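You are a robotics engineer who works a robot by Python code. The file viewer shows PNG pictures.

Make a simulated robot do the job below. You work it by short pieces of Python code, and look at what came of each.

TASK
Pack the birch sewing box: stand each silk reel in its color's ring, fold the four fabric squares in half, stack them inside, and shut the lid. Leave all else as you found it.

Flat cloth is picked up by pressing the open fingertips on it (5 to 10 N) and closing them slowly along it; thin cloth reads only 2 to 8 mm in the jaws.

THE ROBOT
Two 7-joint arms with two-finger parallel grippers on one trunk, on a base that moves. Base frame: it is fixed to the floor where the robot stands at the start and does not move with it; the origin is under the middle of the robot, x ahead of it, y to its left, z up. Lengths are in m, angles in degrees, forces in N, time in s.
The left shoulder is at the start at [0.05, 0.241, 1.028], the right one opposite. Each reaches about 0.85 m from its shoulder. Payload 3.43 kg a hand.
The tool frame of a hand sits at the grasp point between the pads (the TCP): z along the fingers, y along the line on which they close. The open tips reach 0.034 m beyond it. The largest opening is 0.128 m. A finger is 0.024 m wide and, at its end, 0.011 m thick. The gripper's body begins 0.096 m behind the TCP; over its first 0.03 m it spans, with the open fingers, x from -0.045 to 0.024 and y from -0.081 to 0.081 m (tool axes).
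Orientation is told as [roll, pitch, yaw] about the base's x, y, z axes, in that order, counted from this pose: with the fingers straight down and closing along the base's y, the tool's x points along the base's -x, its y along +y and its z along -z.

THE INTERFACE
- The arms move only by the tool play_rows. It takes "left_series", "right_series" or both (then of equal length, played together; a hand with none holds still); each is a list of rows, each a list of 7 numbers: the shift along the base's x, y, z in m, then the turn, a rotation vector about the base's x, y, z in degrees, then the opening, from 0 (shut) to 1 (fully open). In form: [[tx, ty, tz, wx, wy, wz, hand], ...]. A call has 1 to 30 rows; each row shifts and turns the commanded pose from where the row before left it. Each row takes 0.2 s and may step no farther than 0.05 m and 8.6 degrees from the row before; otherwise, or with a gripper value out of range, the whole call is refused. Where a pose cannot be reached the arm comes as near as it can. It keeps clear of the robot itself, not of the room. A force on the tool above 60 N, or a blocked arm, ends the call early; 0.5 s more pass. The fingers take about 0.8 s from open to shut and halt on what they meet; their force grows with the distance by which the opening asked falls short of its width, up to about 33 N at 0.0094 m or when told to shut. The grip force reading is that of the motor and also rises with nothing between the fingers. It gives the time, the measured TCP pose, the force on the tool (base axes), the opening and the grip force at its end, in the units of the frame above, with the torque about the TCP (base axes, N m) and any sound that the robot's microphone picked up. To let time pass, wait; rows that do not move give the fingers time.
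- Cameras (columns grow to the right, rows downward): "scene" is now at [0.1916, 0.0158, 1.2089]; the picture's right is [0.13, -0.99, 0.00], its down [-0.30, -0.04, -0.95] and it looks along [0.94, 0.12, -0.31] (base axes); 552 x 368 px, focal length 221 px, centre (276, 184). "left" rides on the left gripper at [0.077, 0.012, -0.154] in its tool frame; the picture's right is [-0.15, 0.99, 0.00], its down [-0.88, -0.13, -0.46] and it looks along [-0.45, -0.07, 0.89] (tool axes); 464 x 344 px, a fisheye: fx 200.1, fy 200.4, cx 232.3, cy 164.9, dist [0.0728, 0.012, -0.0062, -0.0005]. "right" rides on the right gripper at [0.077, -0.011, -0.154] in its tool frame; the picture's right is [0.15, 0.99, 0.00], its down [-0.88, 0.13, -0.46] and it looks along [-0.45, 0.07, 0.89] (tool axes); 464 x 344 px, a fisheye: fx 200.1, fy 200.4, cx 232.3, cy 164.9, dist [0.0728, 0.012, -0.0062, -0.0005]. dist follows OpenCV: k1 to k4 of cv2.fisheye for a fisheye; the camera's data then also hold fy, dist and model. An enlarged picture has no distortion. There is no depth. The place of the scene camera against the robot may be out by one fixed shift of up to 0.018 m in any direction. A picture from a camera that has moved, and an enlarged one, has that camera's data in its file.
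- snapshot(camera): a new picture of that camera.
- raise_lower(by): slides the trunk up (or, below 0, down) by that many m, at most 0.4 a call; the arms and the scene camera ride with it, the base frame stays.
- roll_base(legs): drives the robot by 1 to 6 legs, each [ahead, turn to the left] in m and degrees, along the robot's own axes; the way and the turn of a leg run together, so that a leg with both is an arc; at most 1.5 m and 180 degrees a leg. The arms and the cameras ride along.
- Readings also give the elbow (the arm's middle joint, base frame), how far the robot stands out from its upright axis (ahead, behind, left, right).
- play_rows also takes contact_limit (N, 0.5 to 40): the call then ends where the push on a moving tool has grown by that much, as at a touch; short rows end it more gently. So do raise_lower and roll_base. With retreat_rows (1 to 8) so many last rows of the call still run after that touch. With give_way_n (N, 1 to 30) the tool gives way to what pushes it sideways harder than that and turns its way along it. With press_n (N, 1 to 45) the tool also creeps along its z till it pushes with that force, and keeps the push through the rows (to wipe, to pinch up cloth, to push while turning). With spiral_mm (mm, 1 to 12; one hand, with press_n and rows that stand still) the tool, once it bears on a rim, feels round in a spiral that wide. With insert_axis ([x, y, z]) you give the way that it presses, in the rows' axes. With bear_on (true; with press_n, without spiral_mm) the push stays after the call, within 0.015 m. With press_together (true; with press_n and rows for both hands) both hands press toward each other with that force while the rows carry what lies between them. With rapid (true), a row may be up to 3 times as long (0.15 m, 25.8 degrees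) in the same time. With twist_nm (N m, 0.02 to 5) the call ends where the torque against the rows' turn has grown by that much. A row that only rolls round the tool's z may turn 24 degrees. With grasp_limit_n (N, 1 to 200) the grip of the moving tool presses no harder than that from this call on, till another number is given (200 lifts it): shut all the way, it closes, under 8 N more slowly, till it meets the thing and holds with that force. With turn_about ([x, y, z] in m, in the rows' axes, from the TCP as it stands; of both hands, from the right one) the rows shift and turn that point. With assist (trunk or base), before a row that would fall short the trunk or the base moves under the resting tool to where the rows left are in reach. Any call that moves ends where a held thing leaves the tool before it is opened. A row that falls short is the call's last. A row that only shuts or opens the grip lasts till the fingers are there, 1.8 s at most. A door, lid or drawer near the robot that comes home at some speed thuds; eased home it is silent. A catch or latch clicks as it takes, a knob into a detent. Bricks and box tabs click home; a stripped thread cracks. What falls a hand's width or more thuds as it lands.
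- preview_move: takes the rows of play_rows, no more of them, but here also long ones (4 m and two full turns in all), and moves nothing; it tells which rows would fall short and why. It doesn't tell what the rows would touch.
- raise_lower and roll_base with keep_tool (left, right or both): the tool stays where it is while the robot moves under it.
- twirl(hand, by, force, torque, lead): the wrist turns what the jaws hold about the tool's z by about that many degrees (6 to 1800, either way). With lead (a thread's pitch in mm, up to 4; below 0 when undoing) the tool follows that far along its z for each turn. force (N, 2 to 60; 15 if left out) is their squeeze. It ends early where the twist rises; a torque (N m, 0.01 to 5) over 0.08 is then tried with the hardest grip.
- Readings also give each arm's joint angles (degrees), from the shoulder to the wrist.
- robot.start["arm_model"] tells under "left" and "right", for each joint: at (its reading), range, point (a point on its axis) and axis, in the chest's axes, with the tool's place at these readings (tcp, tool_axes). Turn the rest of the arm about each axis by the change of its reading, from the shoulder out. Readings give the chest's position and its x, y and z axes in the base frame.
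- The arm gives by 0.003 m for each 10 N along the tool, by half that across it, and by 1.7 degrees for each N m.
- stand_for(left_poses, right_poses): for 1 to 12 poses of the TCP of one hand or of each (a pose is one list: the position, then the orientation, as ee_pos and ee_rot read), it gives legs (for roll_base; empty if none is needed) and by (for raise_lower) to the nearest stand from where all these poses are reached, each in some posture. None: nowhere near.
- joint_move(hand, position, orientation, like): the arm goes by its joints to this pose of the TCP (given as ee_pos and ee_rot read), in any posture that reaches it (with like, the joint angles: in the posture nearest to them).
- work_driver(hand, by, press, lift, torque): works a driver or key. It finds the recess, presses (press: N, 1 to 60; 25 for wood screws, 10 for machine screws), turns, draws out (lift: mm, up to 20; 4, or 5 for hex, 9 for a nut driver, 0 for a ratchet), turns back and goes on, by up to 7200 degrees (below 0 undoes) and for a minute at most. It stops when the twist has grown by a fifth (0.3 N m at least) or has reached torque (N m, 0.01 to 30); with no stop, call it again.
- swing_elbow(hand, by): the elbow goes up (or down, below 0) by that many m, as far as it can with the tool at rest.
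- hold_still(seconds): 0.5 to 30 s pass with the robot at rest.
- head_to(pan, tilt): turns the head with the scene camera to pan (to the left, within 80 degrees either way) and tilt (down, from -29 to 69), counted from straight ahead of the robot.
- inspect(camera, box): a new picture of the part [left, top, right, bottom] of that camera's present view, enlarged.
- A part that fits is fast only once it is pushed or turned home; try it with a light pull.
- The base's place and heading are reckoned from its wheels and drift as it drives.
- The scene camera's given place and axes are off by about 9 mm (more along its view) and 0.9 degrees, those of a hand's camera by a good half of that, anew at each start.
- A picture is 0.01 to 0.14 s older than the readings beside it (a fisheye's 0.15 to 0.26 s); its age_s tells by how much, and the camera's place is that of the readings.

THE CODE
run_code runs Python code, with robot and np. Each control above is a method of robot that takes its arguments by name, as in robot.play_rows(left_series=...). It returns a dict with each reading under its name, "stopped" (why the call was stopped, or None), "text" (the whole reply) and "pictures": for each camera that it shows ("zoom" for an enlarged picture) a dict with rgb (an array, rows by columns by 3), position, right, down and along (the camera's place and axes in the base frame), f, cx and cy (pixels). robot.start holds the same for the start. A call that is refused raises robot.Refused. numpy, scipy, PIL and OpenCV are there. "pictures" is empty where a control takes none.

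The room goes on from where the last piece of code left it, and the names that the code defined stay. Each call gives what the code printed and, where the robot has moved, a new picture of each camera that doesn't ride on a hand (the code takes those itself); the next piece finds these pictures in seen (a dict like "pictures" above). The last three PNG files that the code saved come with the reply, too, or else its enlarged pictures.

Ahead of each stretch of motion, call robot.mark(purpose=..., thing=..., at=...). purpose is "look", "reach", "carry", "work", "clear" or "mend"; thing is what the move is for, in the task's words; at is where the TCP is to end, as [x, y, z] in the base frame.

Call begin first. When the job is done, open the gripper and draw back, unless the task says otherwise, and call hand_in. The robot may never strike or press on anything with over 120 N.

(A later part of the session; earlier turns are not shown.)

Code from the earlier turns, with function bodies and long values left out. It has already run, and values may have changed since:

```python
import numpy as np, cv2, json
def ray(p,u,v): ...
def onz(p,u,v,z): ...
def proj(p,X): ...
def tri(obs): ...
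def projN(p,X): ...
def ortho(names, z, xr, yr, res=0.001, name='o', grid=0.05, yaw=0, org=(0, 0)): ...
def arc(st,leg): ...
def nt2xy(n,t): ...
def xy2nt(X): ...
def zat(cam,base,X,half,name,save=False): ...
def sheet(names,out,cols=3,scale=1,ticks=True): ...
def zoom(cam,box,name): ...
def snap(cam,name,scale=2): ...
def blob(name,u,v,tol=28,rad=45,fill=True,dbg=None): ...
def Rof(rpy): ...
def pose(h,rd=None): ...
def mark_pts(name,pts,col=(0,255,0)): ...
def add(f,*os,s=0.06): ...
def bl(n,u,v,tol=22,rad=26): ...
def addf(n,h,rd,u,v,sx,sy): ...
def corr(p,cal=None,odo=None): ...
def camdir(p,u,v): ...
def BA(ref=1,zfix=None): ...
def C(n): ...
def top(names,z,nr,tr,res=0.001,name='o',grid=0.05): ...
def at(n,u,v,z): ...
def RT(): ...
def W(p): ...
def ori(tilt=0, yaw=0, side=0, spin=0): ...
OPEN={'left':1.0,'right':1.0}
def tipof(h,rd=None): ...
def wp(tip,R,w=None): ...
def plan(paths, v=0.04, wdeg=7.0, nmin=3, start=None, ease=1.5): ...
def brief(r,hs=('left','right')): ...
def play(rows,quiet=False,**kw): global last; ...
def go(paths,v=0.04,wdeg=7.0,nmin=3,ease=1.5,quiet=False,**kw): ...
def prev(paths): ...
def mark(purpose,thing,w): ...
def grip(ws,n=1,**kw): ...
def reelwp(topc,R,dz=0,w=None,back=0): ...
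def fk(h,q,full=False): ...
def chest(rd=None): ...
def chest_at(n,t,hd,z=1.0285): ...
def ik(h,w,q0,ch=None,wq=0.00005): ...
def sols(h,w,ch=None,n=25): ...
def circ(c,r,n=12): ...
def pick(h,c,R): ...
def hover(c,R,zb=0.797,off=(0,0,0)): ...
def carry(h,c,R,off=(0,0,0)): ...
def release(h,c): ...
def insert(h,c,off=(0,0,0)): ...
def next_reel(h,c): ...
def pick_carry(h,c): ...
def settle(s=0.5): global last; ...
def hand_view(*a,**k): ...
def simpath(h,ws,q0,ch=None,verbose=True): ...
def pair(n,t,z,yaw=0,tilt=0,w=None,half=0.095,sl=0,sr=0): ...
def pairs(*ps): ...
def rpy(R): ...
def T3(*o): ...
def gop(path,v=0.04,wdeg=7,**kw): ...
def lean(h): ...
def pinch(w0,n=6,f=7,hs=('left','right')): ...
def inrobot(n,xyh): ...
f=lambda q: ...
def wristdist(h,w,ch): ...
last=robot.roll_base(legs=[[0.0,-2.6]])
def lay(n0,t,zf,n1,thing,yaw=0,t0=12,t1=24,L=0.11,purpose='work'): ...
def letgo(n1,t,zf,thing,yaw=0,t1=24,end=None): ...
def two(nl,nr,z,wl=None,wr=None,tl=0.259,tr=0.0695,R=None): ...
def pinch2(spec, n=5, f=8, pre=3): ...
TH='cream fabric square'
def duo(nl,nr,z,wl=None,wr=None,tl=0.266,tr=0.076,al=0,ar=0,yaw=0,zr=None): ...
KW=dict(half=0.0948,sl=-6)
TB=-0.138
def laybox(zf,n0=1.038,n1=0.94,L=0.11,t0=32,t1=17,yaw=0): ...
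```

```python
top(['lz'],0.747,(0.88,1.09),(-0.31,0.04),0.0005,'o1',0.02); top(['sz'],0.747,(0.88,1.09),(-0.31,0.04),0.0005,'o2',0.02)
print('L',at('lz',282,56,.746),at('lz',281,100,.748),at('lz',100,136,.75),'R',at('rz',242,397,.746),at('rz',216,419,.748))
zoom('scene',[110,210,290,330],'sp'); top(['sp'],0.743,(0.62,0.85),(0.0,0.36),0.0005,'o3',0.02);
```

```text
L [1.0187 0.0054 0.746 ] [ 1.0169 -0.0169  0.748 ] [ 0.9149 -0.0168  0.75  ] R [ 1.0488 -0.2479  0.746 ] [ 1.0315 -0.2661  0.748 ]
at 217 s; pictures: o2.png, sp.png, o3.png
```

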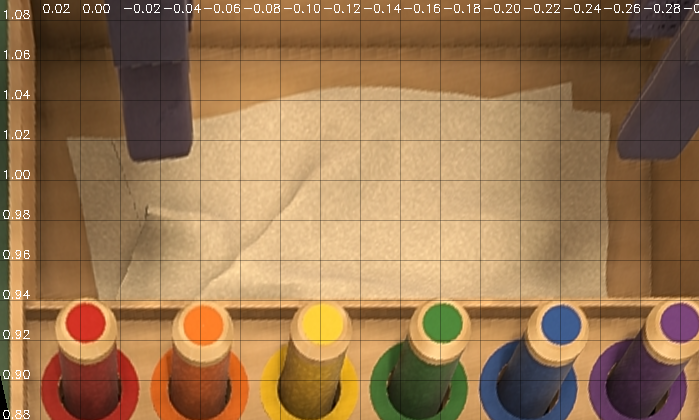

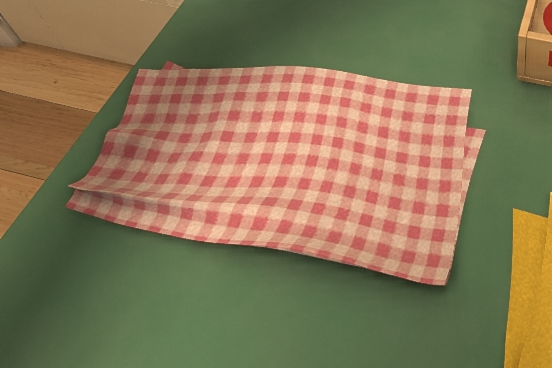

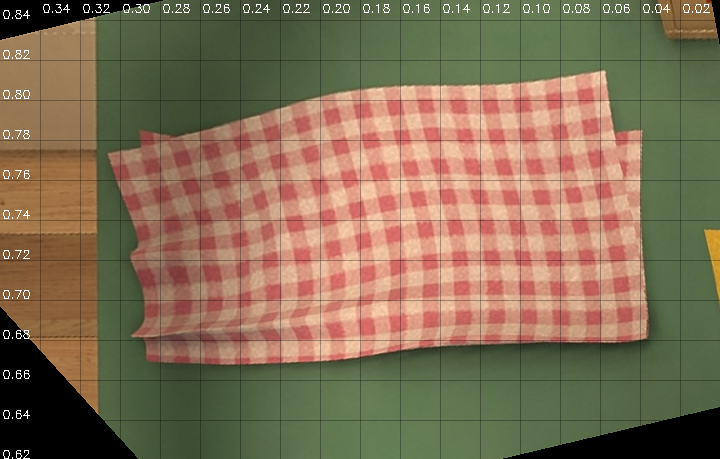

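```python
TH='pink checked fabric square'
PK=dict(tl=0.259,tr=0.069,yaw=2.0)
mark('reach',TH,duo(0.678,0.688,0.743,**PK)['left'])
gop(pairs(pair(0.83,0.0,0.86,tilt=6,w=0.03),pair(0.71,0.145,0.815,tilt=2,yaw=1.5,w=0.03),duo(0.677,0.6875,0.77,0.033,0.03,al=1.5,ar=0.8,**PK)))
settle(); zoom('left',[170,90,290,210],'lz'); zoom('right',[170,70,290,190],'rz'); zoom('scene',[110,210,290,330],'sz')
```

```text
t=219.7 stopped=None ["left joints allow a turn about the tool's z of: [130.0, -210.0]", "right joints allow a turn about the tool's z of: [150.0, -190.0]", 'stops so far: 1']
  left tip [0.6761 0.2587 0.7698] rot [1.8, -0.3, -72.8] F [0.5, 0.3, -1.0] w 0.0333 g 0.0 q [78.3, 61.3, -75.6, 123.6, 86.4, -95.2, -39.7] elb [0.4549 0.4691 1.007 ]
  right tip [0.6875 0.0693 0.7699] rot [1.0, 0.0, -72.8] F [-0.8, 0.3, 0.4] w 0.0298 g 0.1 q [94.6, 3.0, -93.4, 99.9, -87.0, 86.4, 17.8] elb [ 0.7653 -0.2193  1.059 ]
at 220 s; pictures: scene, lz.png, rz.png, sz.png
```

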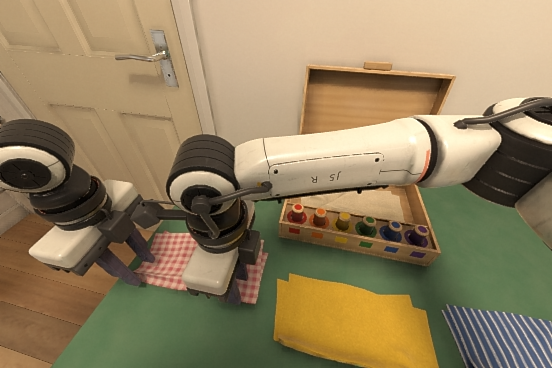

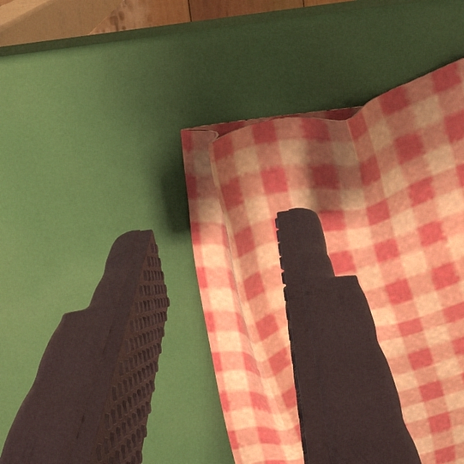

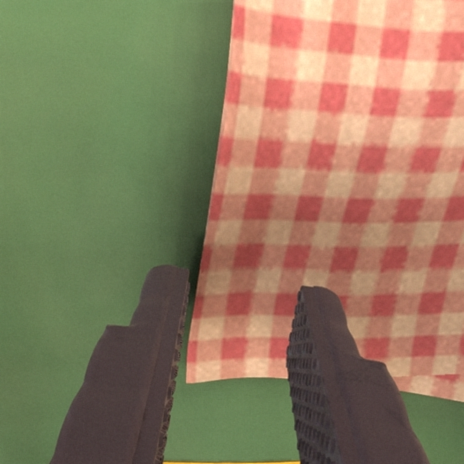

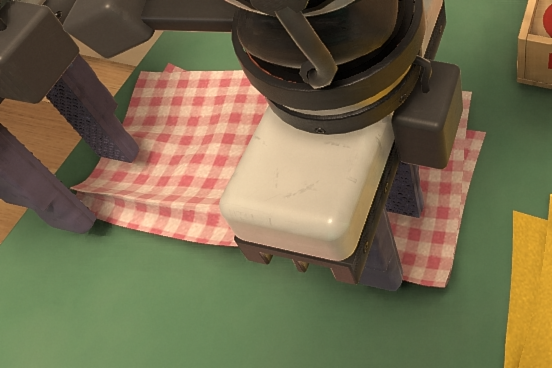

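```python
print(at('lz',190,215,.742),at('rz',200,265,.746))
gop(pairs(duo(0.678,0.688,0.7445,0.033,0.03,al=1.5,ar=0.8,**PK)),v=0.012,quiet=True)
pinch2({'left':(0.033,0.012),'right':(0.03,-0.002)},f=7); print(lean('left'),lean('right'))
zoom('left',[190,90,320,200],'lz'); zoom('right',[190,70,330,210],'rz'); zoom('scene',[110,210,290,330],'sz')
```

```text
[0.6672 0.2621 0.742 ] [0.6751 0.0738 0.746 ]
t=223.5 stopped=None ["left joints allow a turn about the tool's z of: [130.0, -210.0]", "right joints allow a turn about the tool's z of: [150.0, -190.0]", 'stops so far: 1']
  left tip [0.6878 0.2582 0.7412] rot [1.5, 0.2, -72.8] F [-5.3, -2.2, 8.0] w 0.0025 g 25.0 q [75.1, 59.0, -77.5, 120.5, 82.1, -92.8, -40.6] elb [0.464  0.4646 0.994 ]
  right tip [0.6888 0.0717 0.7437] rot [1.5, 0.4, -73.3] F [4.7, 3.6, 11.3] w 0.0032 g 33.3 q [92.1, 2.6, -95.9, 99.6, -90.4, 84.0, 18.5] elb [ 0.7658 -0.2174  1.045 ]
[1.49 0.25] [1.49 0.44]
at 224 s; pictures: scene, lz.png, rz.png, sz.png
```

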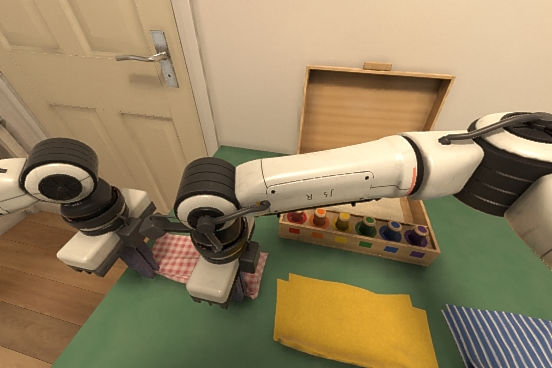

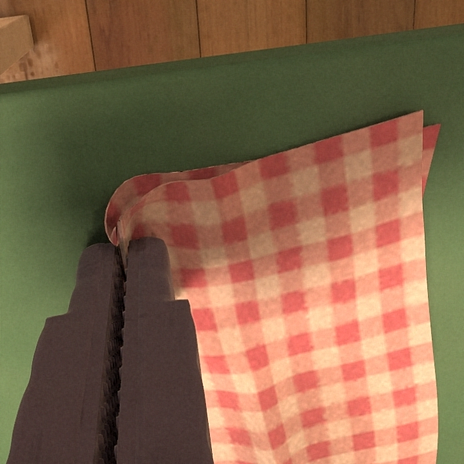

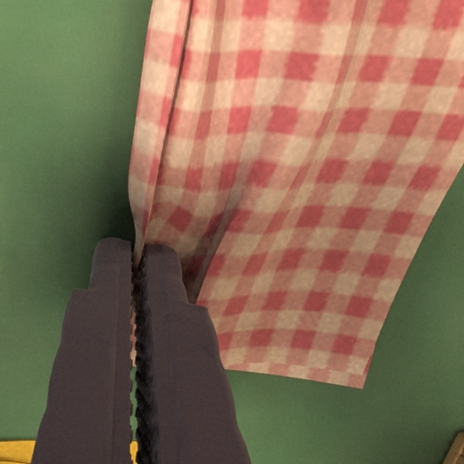

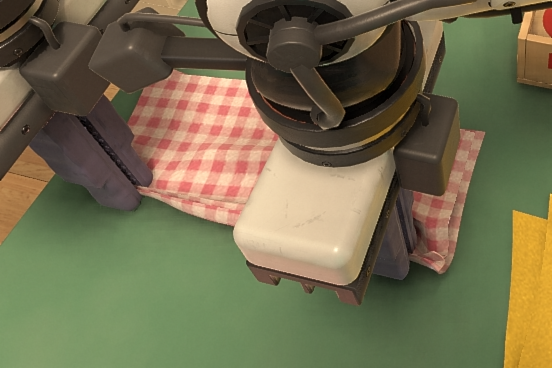

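```python
KW=dict(half=0.0935,sl=-6); TB=-0.135
mark('carry',TH,pair(0.945,TB,0.765,tilt=17)['right'])
gop(pairs(pair(0.695,0.165,0.78,tilt=2,yaw=1,half=0.0935),pair(0.735,0.163,0.865,tilt=7,half=0.0935),pair(0.80,0.14,0.95,tilt=13,half=0.0935)),v=0.026,quiet=True)
zoom('scene',[110,70,330,220],'sz0'); print(last['left_width'],last['right_width'],last['stopped'])
assert not last['stopped'] and last['left_width']>0.001 and last['right_width']>0.001
gop(pairs(pair(0.92,0.01,0.96,tilt=21,half=0.0935,sl=-3),pair(1.01,-0.125,0.94,tilt=28,**KW),pair(1.04,TB,0.89,tilt=32,**KW)),v=0.032)
settle(); snap('scene','sf',2); snap('left','lp',2); snap('right','rp',2)
```

```text
0.0025 0.0021 None
t=229.9 stopped=None ["left joints allow a turn about the tool's z of: [120.0, -220.0]", "right joints allow a turn about the tool's z of: [210.0, -140.0]", 'stops so far: 1']
  left tip [ 1.0393 -0.0417  0.8891] rot [31.7, -6.0, -74.5] F [0.4, -2.0, -0.6] w 0.0025 g 25.3 q [96.8, -11.6, -82.5, 42.9, 72.5, -71.9, -44.7] elb [0.6632 0.1639 1.07  ]
  right tip [ 1.0395 -0.2291  0.8882] rot [32.2, -0.1, -75.0] F [-1.1, 1.4, 0.1] w 0.0021 g 33.1 q [102.2, 50.6, -91.6, 94.2, -108.8, 79.8, -31.9] elb [ 0.7178 -0.4665  1.0759]
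at 231 s; pictures: scene, sf.png, lp.png, rp.png
```

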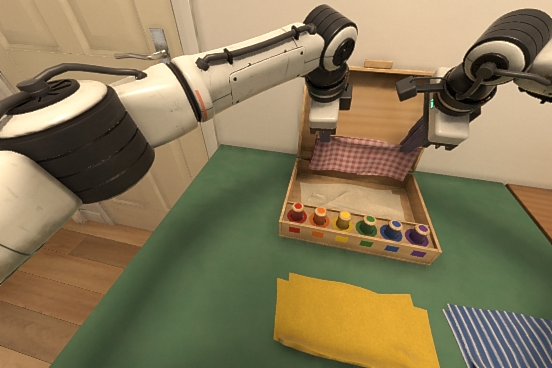

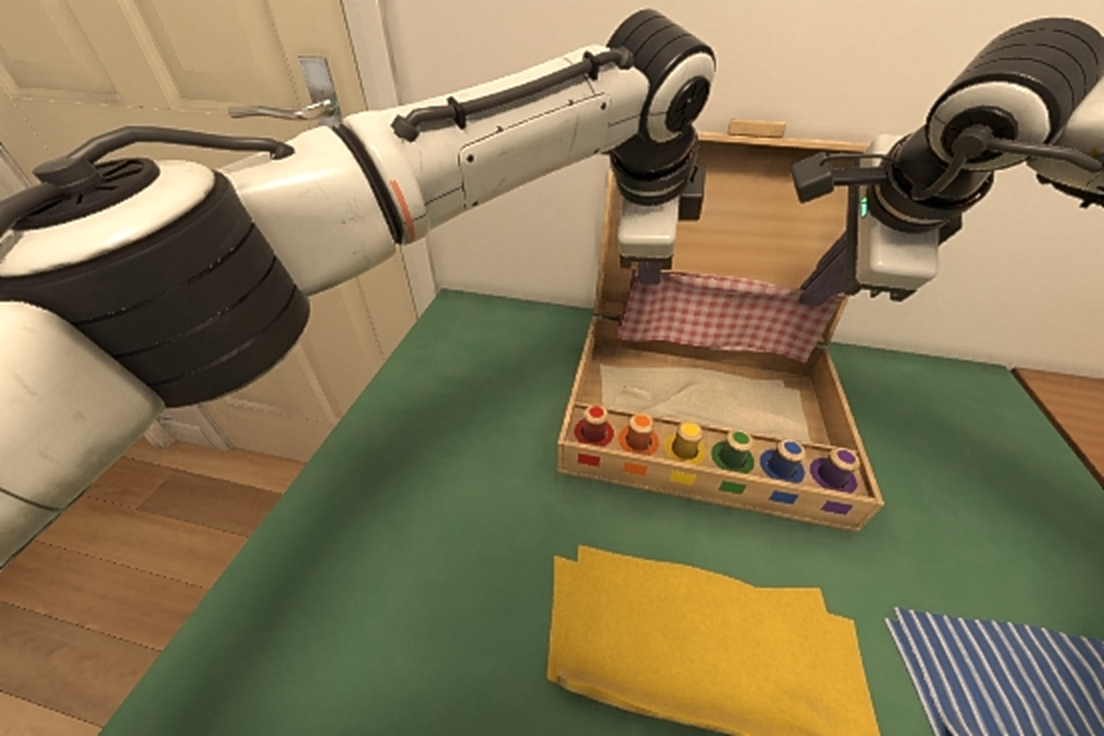

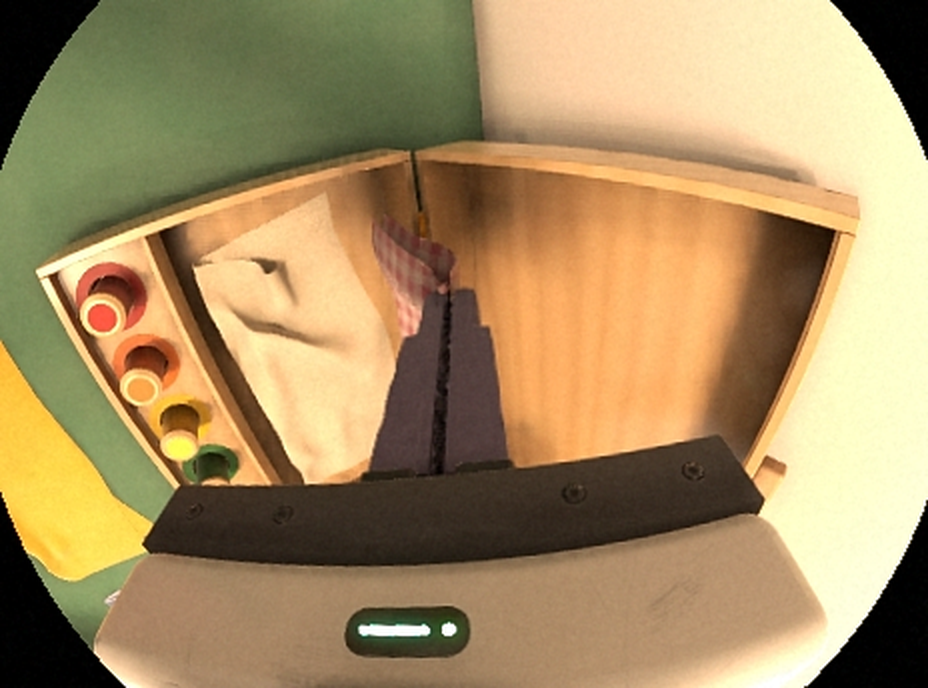

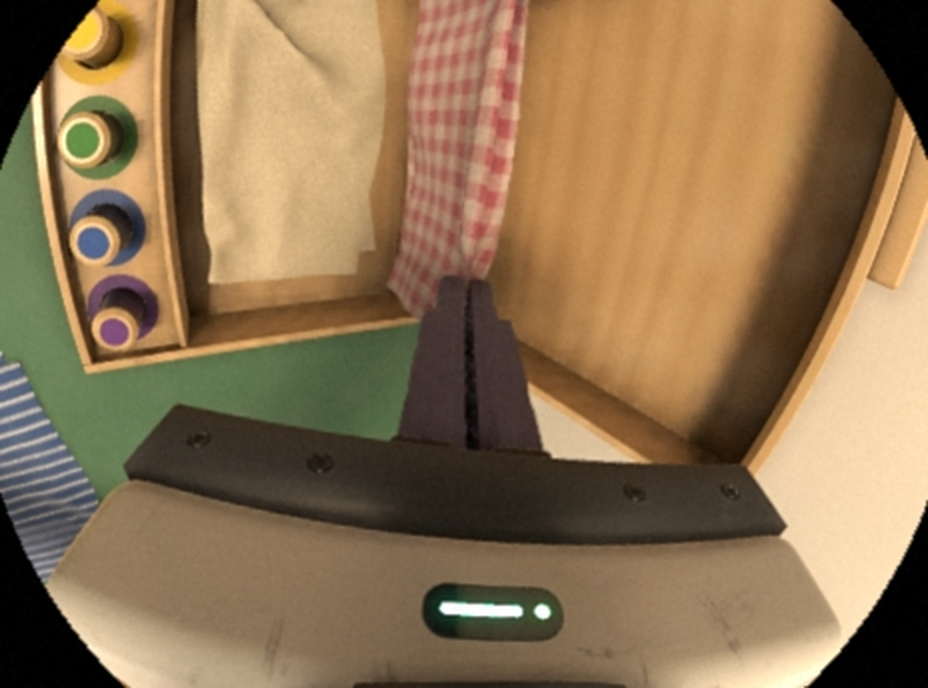

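```python
print(T3(('lp',186,122),('sf',309,169.5)),T3(('rp',194,144),('sf',403.5,181)))
def letbox(zf,n1,thing,end):
    mark('clear',thing,end['right'])
    gop(pairs(pair(n1,TB,zf+0.015,tilt=16,w=0.016,**KW)),nmin=3,quiet=True)
    return gop(pairs(pair(n1-0.012,TB,zf+0.018,tilt=12,w=0.016,**KW),pair(n1-0.015,TB,zf+0.045,tilt=11,w=0.02,**KW),end),v=0.02)
TB=-0.133
laybox(0.751,n0=1.04,n1=0.944,L=0.102)
letbox(0.751,0.944,TH,pair(0.92,TB,0.865,tilt=12,w=0.03,half=0.095,sl=-3))
settle(); zoom('scene',[280,150,440,257],'sz'); zoom('left',[170,70,330,230],'lz'); zoom('right',[190,10,350,170],'rz')
```

```text
(array([ 1.0294, -0.0199,  0.796 ]), [0.0073, 0.0073]) (array([ 1.0423, -0.2618,  0.79  ]), [0.0009, 0.0009])
t=233.8 stopped=None ["left joints allow a turn about the tool's z of: [130.0, -220.0]", "right joints allow a turn about the tool's z of: [200.0, -140.0]", 'stops so far: 1']
  left tip [ 0.9443 -0.0392  0.7641] rot [17.4, -5.9, -74.7] F [0.6, -1.6, 0.6] w 0.0025 g 25.4 q [87.4, -2.9, -88.2, 62.4, 76.3, -75.3, -35.5] elb [0.6636 0.2114 1.019 ]
  right tip [ 0.9439 -0.2267  0.7644] rot [17.0, 0.0, -74.7] F [-0.9, 1.7, 0.8] w 0.0021 g 33.3 q [93.5, 54.5, -96.2, 104.2, -104.2, 78.6, -25.4] elb [ 0.709  -0.4838  1.042 ]
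t=236.9 stopped=None ["left joints allow a turn about the tool's z of: [130.0, -210.0]", "right joints allow a turn about the tool's z of: [200.0, -140.0]", 'stops so far: 1']
  left tip [ 0.9203 -0.0384  0.8651] rot [11.8, -3.1, -75.0] F [0.1, 0.8, 0.4] w 0.0295 g 0.0 q [96.9, -6.7, -80.7, 56.3, 84.0, -90.9, -40.0] elb [0.6623 0.191  1.072 ]
  right tip [ 0.9202 -0.2281  0.8652] rot [11.8, 0.2, -74.7] F [-0.4, 0.9, -1.9] w 0.0291 g 0.1 q [102.8, 53.5, -89.1, 101.4, -90.6, 93.6, -29.4] elb [ 0.7078 -0.4804  1.077 ]
at 237 s; pictures: scene, sz.png, lz.png, rz.png
```

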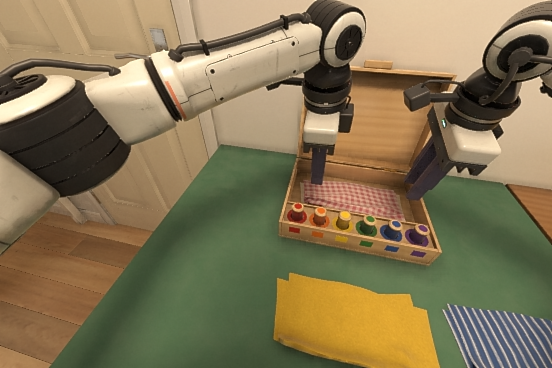

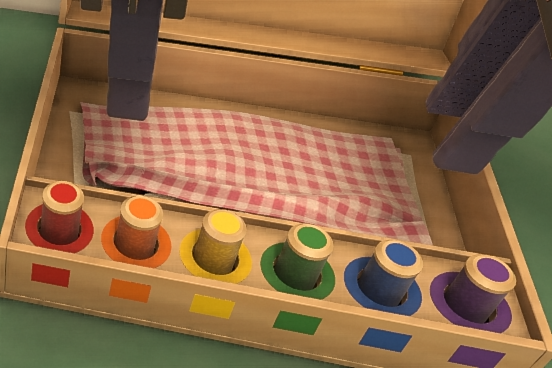

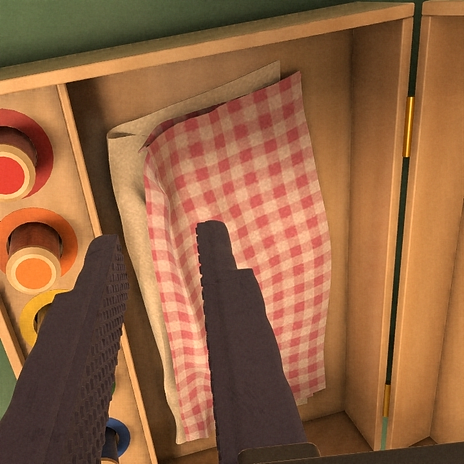

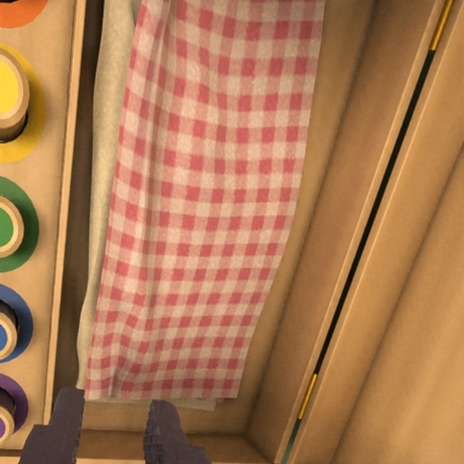

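```python
brief(last); print(OPEN,last['robot x, y, heading'])
zoom('left',[200,85,300,185],'lz2'); zoom('scene',[290,175,350,215],'sz2')
top(['lz'],0.752,(0.88,1.09),(-0.31,0.04),0.0005,'o1',0.02)
print('L corner',at('lz',300,70,.752),'R corner',at('rz',238,397,.752),'R crease',at('rz',85,398,.752))
```

```text
t=237.4 stopped=None ['stops so far: 1']
  left tip [ 0.9204 -0.0379  0.865 ] rot [11.8, -3.1, -75.0] F [0.0, 1.0, 0.8] w 0.0295 g 0.1 q [96.9, -6.6, -80.7, 56.4, 83.9, -90.9, -40.1] elb [0.6623 0.191  1.072 ]
  right tip [ 0.9202 -0.2281  0.8648] rot [11.8, 0.1, -74.7] F [-0.4, 0.8, -1.8] w 0.0291 g 0.1 q [102.7, 53.5, -89.1, 101.4, -90.6, 93.6, -29.3] elb [ 0.7081 -0.4794  1.077 ]
{'left': 0.234375, 'right': 0.234375} [0.3653, 0.0263, 28.2]
L corner [ 1.0285 -0.0003  0.752 ] R corner [ 1.0464 -0.252   0.752 ] R crease [ 0.9275 -0.2615  0.752 ]
at 237 s; pictures: lz2.png, sz2.png, o1.png
```

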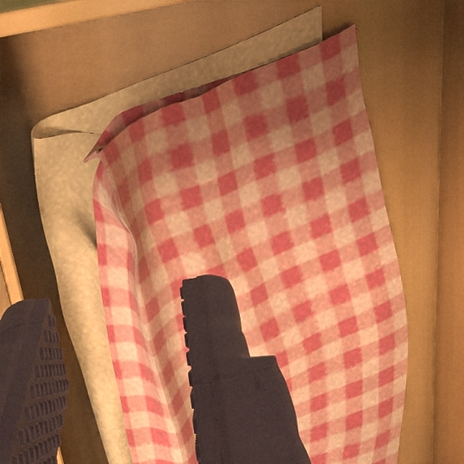

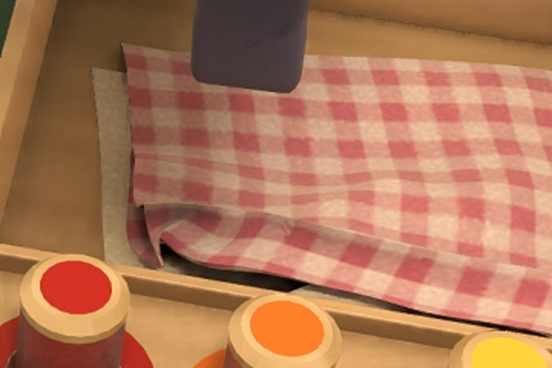

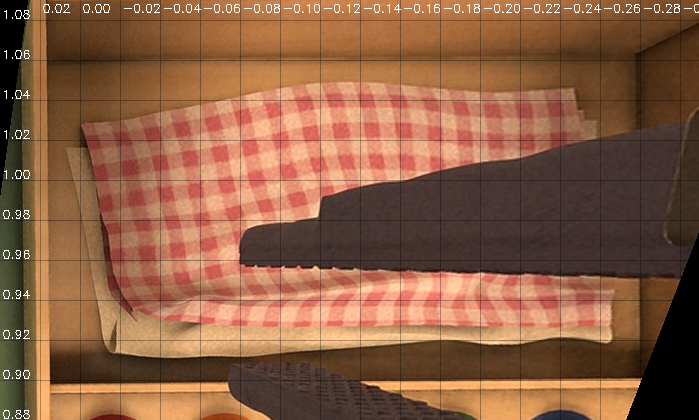

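```python
TH='yellow fabric square'
mark('reach',TH,duo(0.645,0.64,0.743,tl=-0.043,tr=-0.233)['right'])
last=robot.roll_base(legs=[[-0.062,-13.0]]); brief(last); print(last['robot x, y, heading'],xy2nt(np.array(last['chest position']))); STAND=4
settle(); zoom('scene',[190,210,430,368],'sp'); top(['sp'],0.742,(0.58,0.86),(-0.33,0.06),0.0005,'o1',0.02); zoom('scene',[200,130,420,240],'sb')
```

```text
t=238.8 stopped=None ['stops so far: 1']
  left tip [ 0.8515 -0.1723  0.8651] rot [11.9, -2.9, -88.1] F [0.0, 0.3, 0.3] w 0.0295 g 0.0 q [96.9, -6.7, -80.8, 56.3, 83.8, -91.0, -40.0] elb [0.6523 0.1088 1.072 ]
  right tip [ 0.8081 -0.357   0.8647] rot [11.8, 0.2, -87.9] F [-0.7, 0.5, -0.3] w 0.0291 g 0.0 q [102.7, 53.4, -89.1, 101.4, -90.6, 93.6, -29.3] elb [ 0.5447 -0.5542  1.077 ]
[0.3095, 0.0081, 15.2] [ 0.2992 -0.0763  1.0325]
at 239 s; pictures: scene, sp.png, o1.png, sb.png
```

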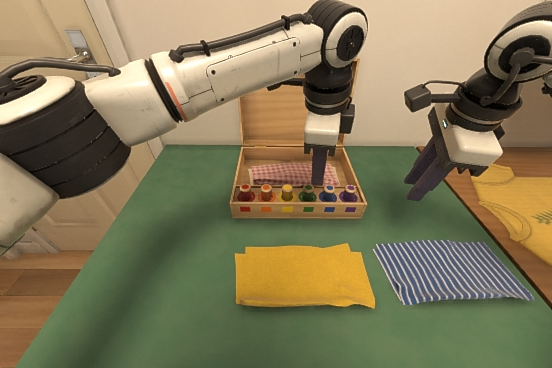

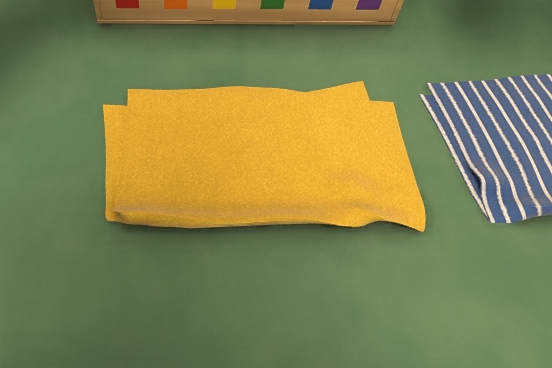

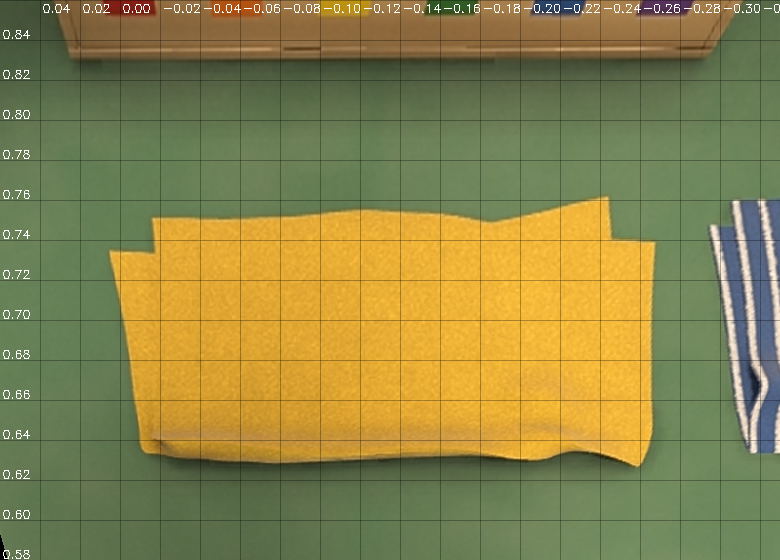

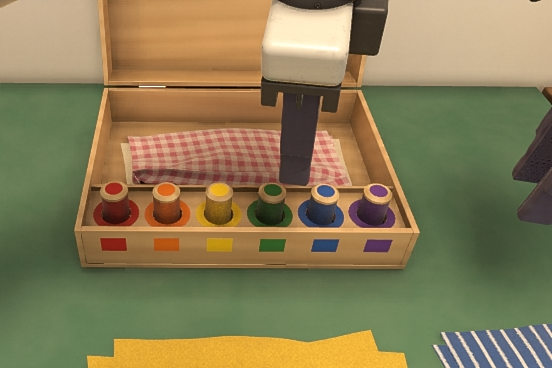

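```python
PY_=dict(tl=-0.042,tr=-0.232,yaw=0)
gop(pairs(pair(0.74,-0.19,0.85,yaw=-5,tilt=6,w=0.029),pair(0.655,-0.141,0.805,tilt=2,w=0.029),duo(0.6385,0.639,0.768,0.029,0.029,al=1.3,ar=1.3,**PY_)))
settle(); zoom('left',[170,90,290,210],'lz'); zoom('right',[170,70,290,190],'rz')
top(['lz'],0.747,(0.60,0.68),(-0.09,0.01),0.00025,'o1',0.01); top(['rz'],0.747,(0.60,0.68),(-0.28,-0.18),0.00025,'o2',0.01);
```

```text
t=241.6 stopped=None ["left joints allow a turn about the tool's z of: [170.0, -170.0]", "right joints allow a turn about the tool's z of: [180.0, -160.0]", 'stops so far: 1']
  left tip [ 0.6387 -0.0416  0.768 ] rot [1.6, 0.0, -74.7] F [-0.2, -0.1, 0.3] w 0.0295 g 0.0 q [85.0, 21.1, -84.5, 117.8, 86.0, -95.5, 6.4] elb [0.6452 0.2579 1.011 ]
  right tip [ 0.6386 -0.2315  0.7675] rot [1.3, -0.2, -74.9] F [0.9, 1.1, 1.5] w 0.0291 g 0.0 q [93.5, 45.8, -93.1, 129.4, -89.8, 88.1, -6.4] elb [ 0.5783 -0.526   1.047 ]
at 242 s; pictures: scene, rz.png, o1.png, o2.png
```

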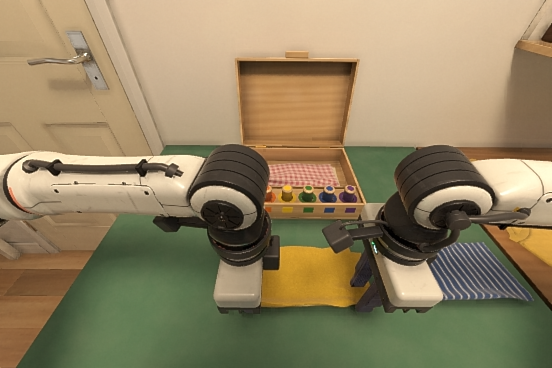

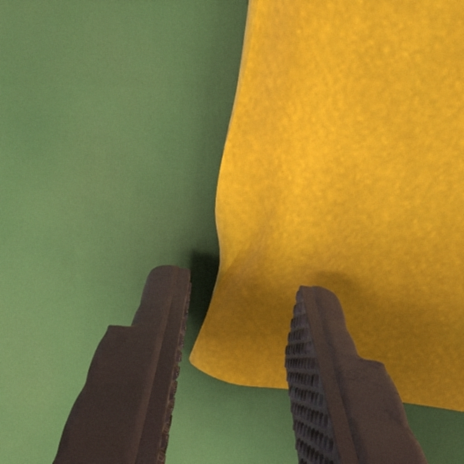

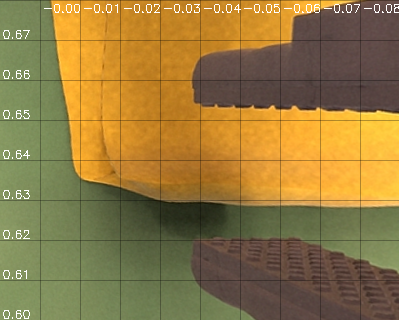

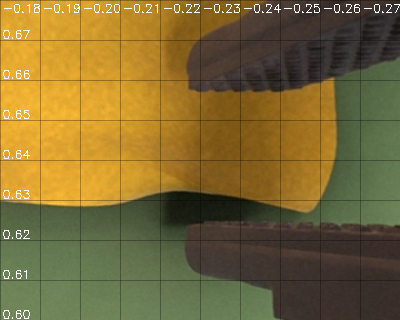

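```python
gop(pairs(duo(0.6355,0.636,0.7445,0.029,0.029,al=1.3,ar=1.3,**PY_)),v=0.012,quiet=True)
pinch2({'left':(0.029,0.008),'right':(0.029,0.016)},f=7); print(lean('left'),lean('right'))
zoom('left',[190,80,330,200],'lz'); zoom('right',[190,70,350,210],'rz'); zoom('scene',[200,220,420,340],'sz')
```

```text
t=245.4 stopped=None ["left joints allow a turn about the tool's z of: [170.0, -170.0]", "right joints allow a turn about the tool's z of: [180.0, -160.0]", 'stops so far: 1']
  left tip [ 0.641  -0.0423  0.7412] rot [0.9, 0.0, -75.0] F [-3.0, -0.1, 6.3] w 0.0086 g 28.7 q [82.2, 21.2, -87.0, 116.3, 82.7, -93.4, 4.5] elb [0.643  0.2574 0.995 ]
  right tip [ 0.6491 -0.2321  0.7413] rot [1.1, 0.0, -74.6] F [-6.8, -1.3, 7.9] w 0.0076 g 5.2 q [90.0, 45.5, -95.1, 126.7, -94.0, 85.8, -8.8] elb [ 0.5798 -0.5244  1.033 ]
[ 0.9 -0. ] [1.1 0. ]
at 245 s; pictures: scene, lz.png, rz.png, sz.png
```

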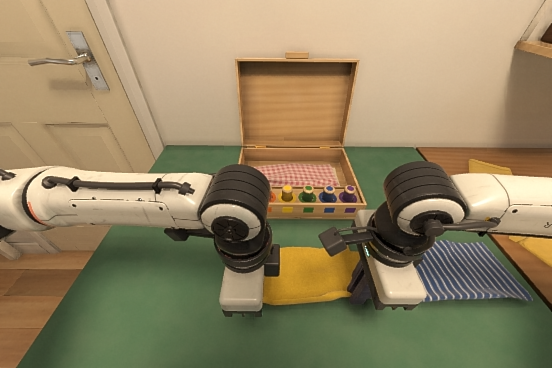

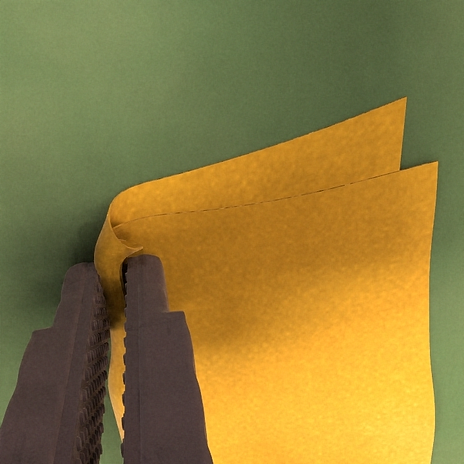

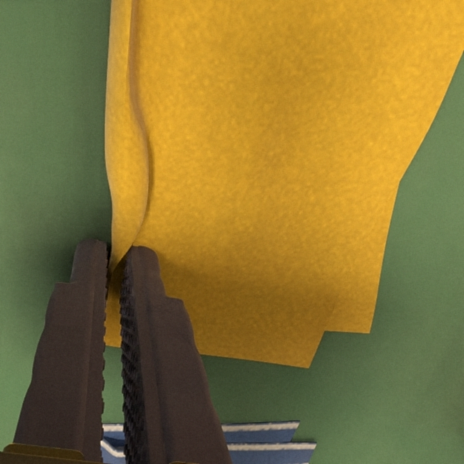

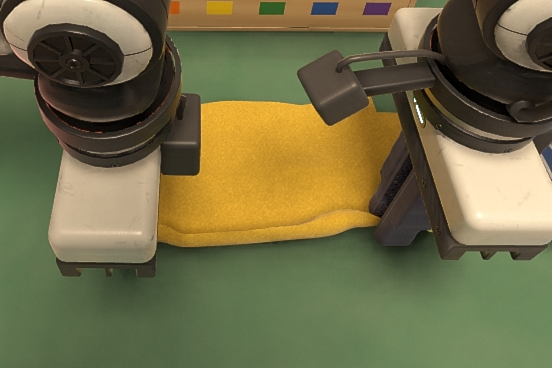

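```python
mark('carry',TH,pair(0.94,-0.133,0.77,tilt=17)['right'])
gop(pairs(duo(0.642,0.649,0.749,0,0,al=1,ar=1,**PY_),duo(0.655,0.657,0.785,0,0,al=2,ar=2,**PY_)),v=0.01)
settle(); zoom('left',[190,80,330,200],'lz'); zoom('right',[190,70,350,210],'rz'); zoom('scene',[200,200,420,340],'sz')
```

```text
t=247.1 stopped=None ["left joints allow a turn about the tool's z of: [170.0, -170.0]", "right joints allow a turn about the tool's z of: [180.0, -160.0]", 'stops so far: 1']
  left tip [ 0.6566 -0.0416  0.7819] rot [1.8, -0.1, -75.0] F [0.0, -0.3, -0.2] w 0.0082 g 28.0 q [86.1, 21.1, -82.9, 114.6, 87.3, -96.7, 2.9] elb [0.6452 0.2579 1.017 ]
  right tip [ 0.6602 -0.2325  0.7817] rot [2.1, 0.0, -74.6] F [-0.4, -0.3, -0.5] w 0.0021 g 27.7 q [94.2, 45.5, -91.0, 125.8, -88.5, 89.5, -9.9] elb [ 0.5795 -0.5253  1.051 ]
at 248 s; pictures: scene, lz.png, rz.png, sz.png
```

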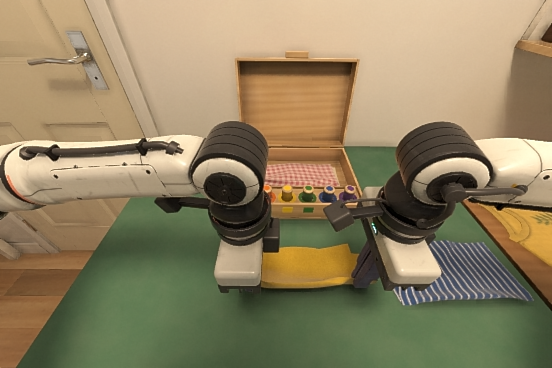

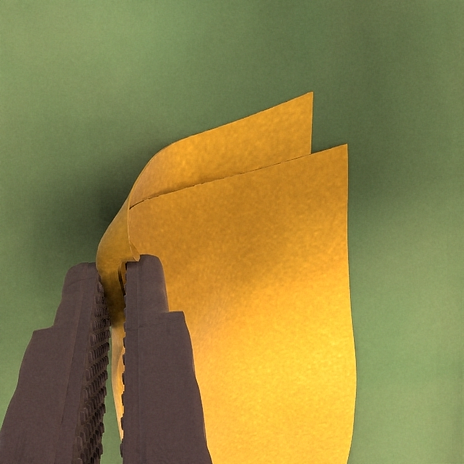

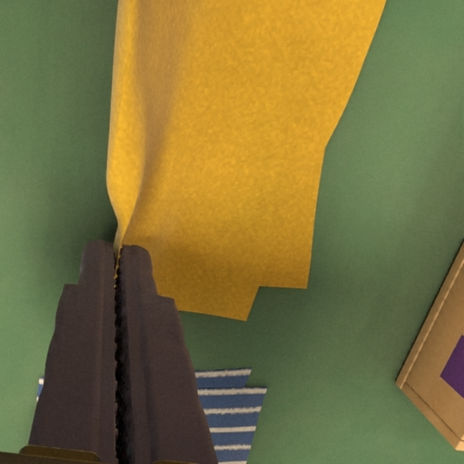

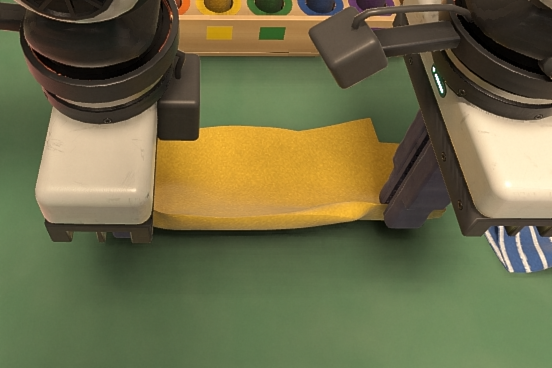

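```python
print(at('sb',75,233,.7915),at('sb',420,232,.7915),at('sb',103,88,.7915),at('sb',361,90,.7915))
KW=dict(half=0.0948,sl=-5,sr=2); TB=-0.136
gop(pairs(pair(0.70,-0.137,0.865,tilt=7,half=0.095),pair(0.77,-0.137,0.955,tilt=13,half=0.095)),v=0.026,quiet=True)
print(last['left_width'],last['right_width'],last['stopped'])
assert not last['stopped'] and last['left_width']>0.001 and last['right_width']>0.001
gop(pairs(pair(0.90,TB,0.965,tilt=22,half=0.095,sl=-3,sr=1),pair(1.0,TB,0.945,tilt=29,**KW),pair(1.036,TB,0.90,tilt=33,**KW)),v=0.032)
settle(); snap('scene','sf',2); snap('left','lp',2); snap('right','rp',2)
```

```text
[0.8304 0.024  0.7915] [ 0.8347 -0.2964  0.7915] [1.0745 0.0272 0.7915] [ 1.0747 -0.2955  0.7915]
0.0082 0.0021 None
t=252.8 stopped=None ["left joints allow a turn about the tool's z of: [120.0, -220.0]", "right joints allow a turn about the tool's z of: [230.0, -120.0]", 'stops so far: 1']
  left tip [ 1.0366 -0.0412  0.899 ] rot [33.0, -5.0, -74.8] F [-0.2, 0.9, 0.5] w 0.008 g 27.9 q [98.5, 3.4, -87.0, 45.1, 74.3, -71.0, -44.5] elb [0.6568 0.1635 1.079 ]
  right tip [ 1.0361 -0.2311  0.8992] rot [32.9, 1.7, -75.0] F [-2.0, 0.3, 1.4] w 0.0021 g 27.4 q [98.6, 19.8, -87.4, 57.4, -105.6, 72.2, -49.8] elb [ 0.6436 -0.4039  1.078 ]
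at 254 s; pictures: scene, sf.png, lp.png, rp.png
```

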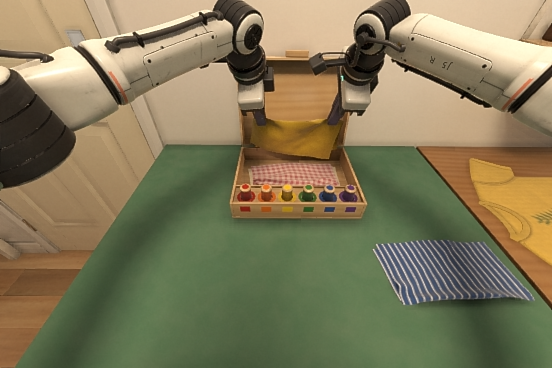

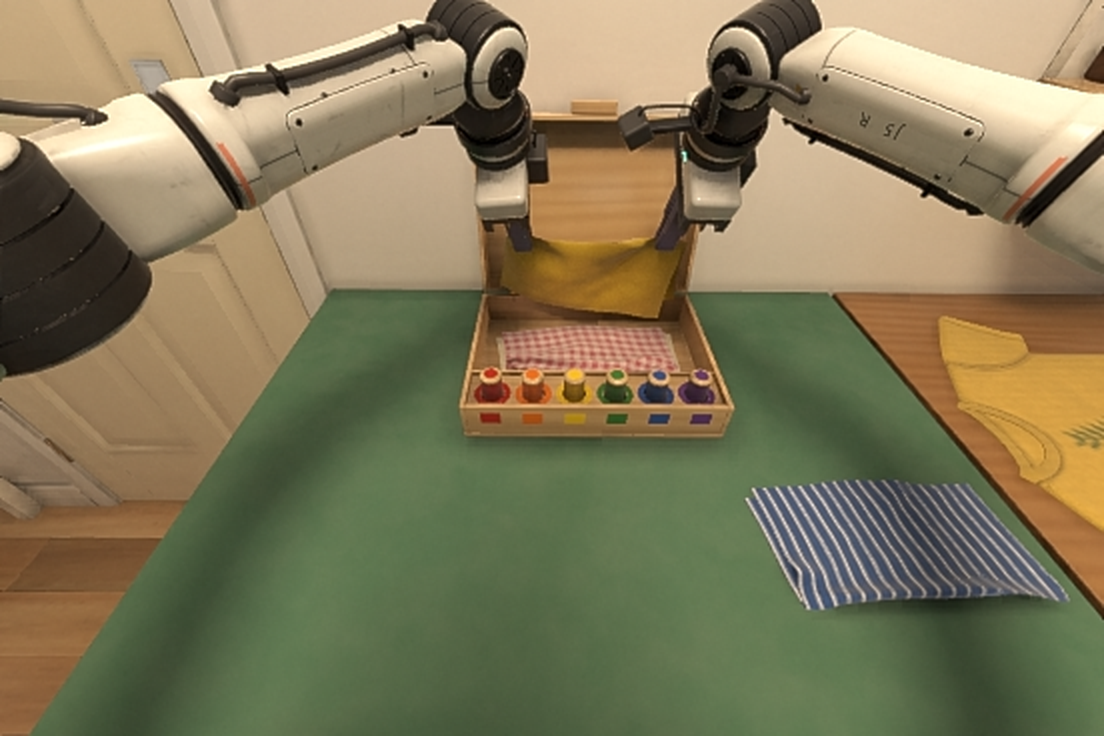

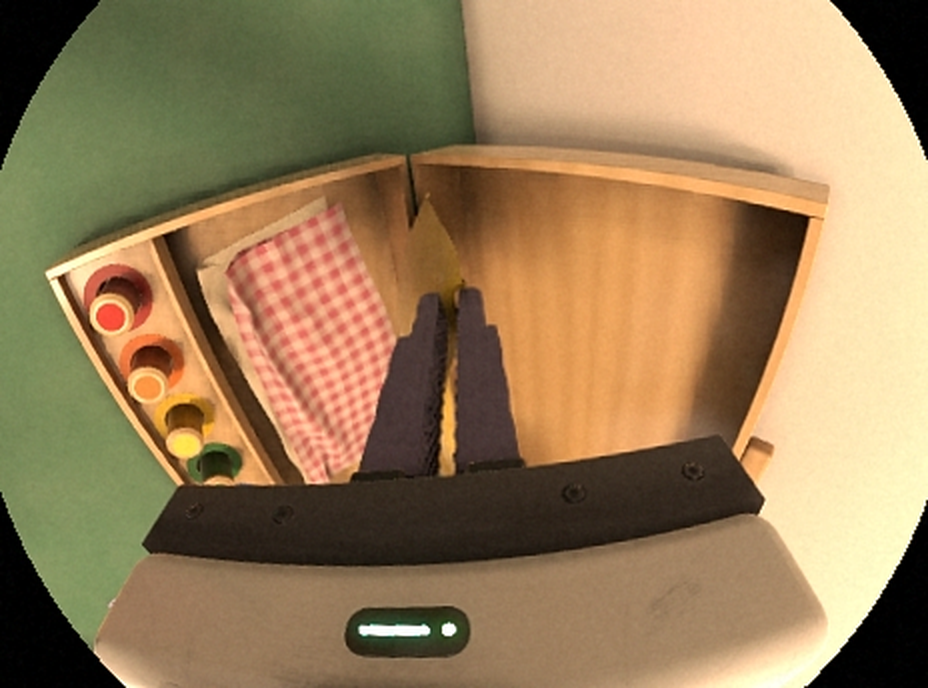

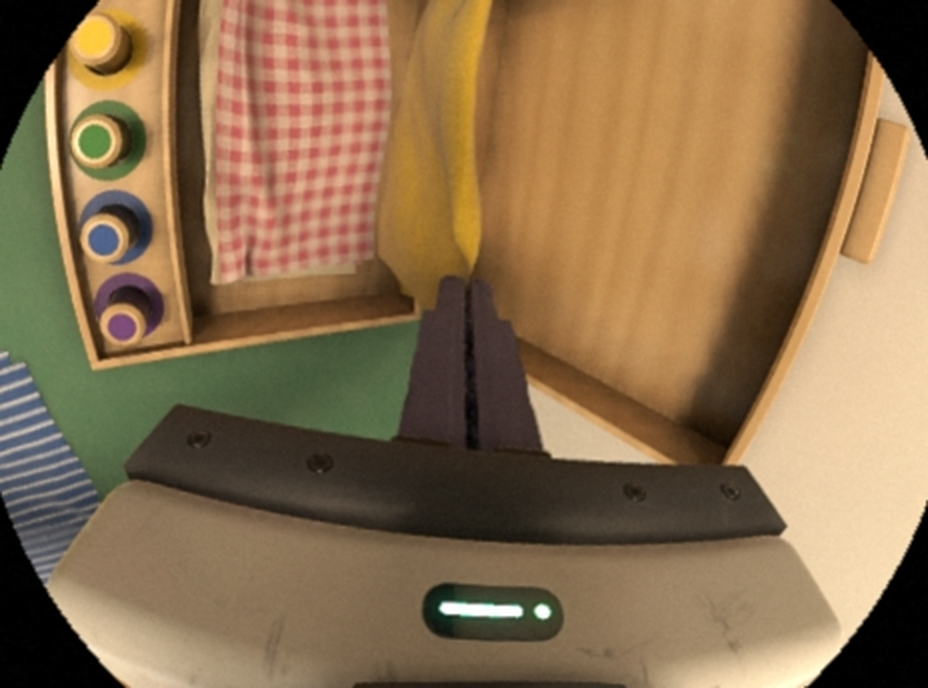

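```python
print(T3(('lp',214,96.5),('sf',250,140.5)),T3(('rp',189,126),('sf',328,159)))
laybox(0.762,n0=1.034,n1=0.945,L=0.104,t0=32,t1=22)
settle(); zoom('scene',[215,140,385,250],'sz'); snap('left','lp',2); snap('right','rp',2)
```

```text
(array([ 1.0764, -0.0011,  0.8121]), [0.0012, 0.0012]) (array([ 1.043 , -0.2438,  0.7695]), [0.0, 0.0])
t=257.1 stopped=None ["left joints allow a turn about the tool's z of: [140.0, -210.0]", "right joints allow a turn about the tool's z of: [240.0, -130.0]", 'stops so far: 1']
  left tip [ 0.9451 -0.0405  0.7752] rot [22.1, -5.0, -74.6] F [-0.6, 0.4, 1.0] w 0.008 g 27.3 q [89.5, 13.1, -91.3, 68.2, 74.0, -72.3, -30.9] elb [0.6555 0.2157 1.032 ]
  right tip [ 0.9449 -0.2301  0.7751] rot [21.9, 2.2, -74.5] F [-0.3, 1.5, 1.0] w 0.0021 g 28.2 q [89.8, 29.0, -91.5, 77.2, -105.2, 72.4, -39.1] elb [ 0.6298 -0.4509  1.034 ]
at 258 s; pictures: scene, sz.png, lp.png, rp.png
```

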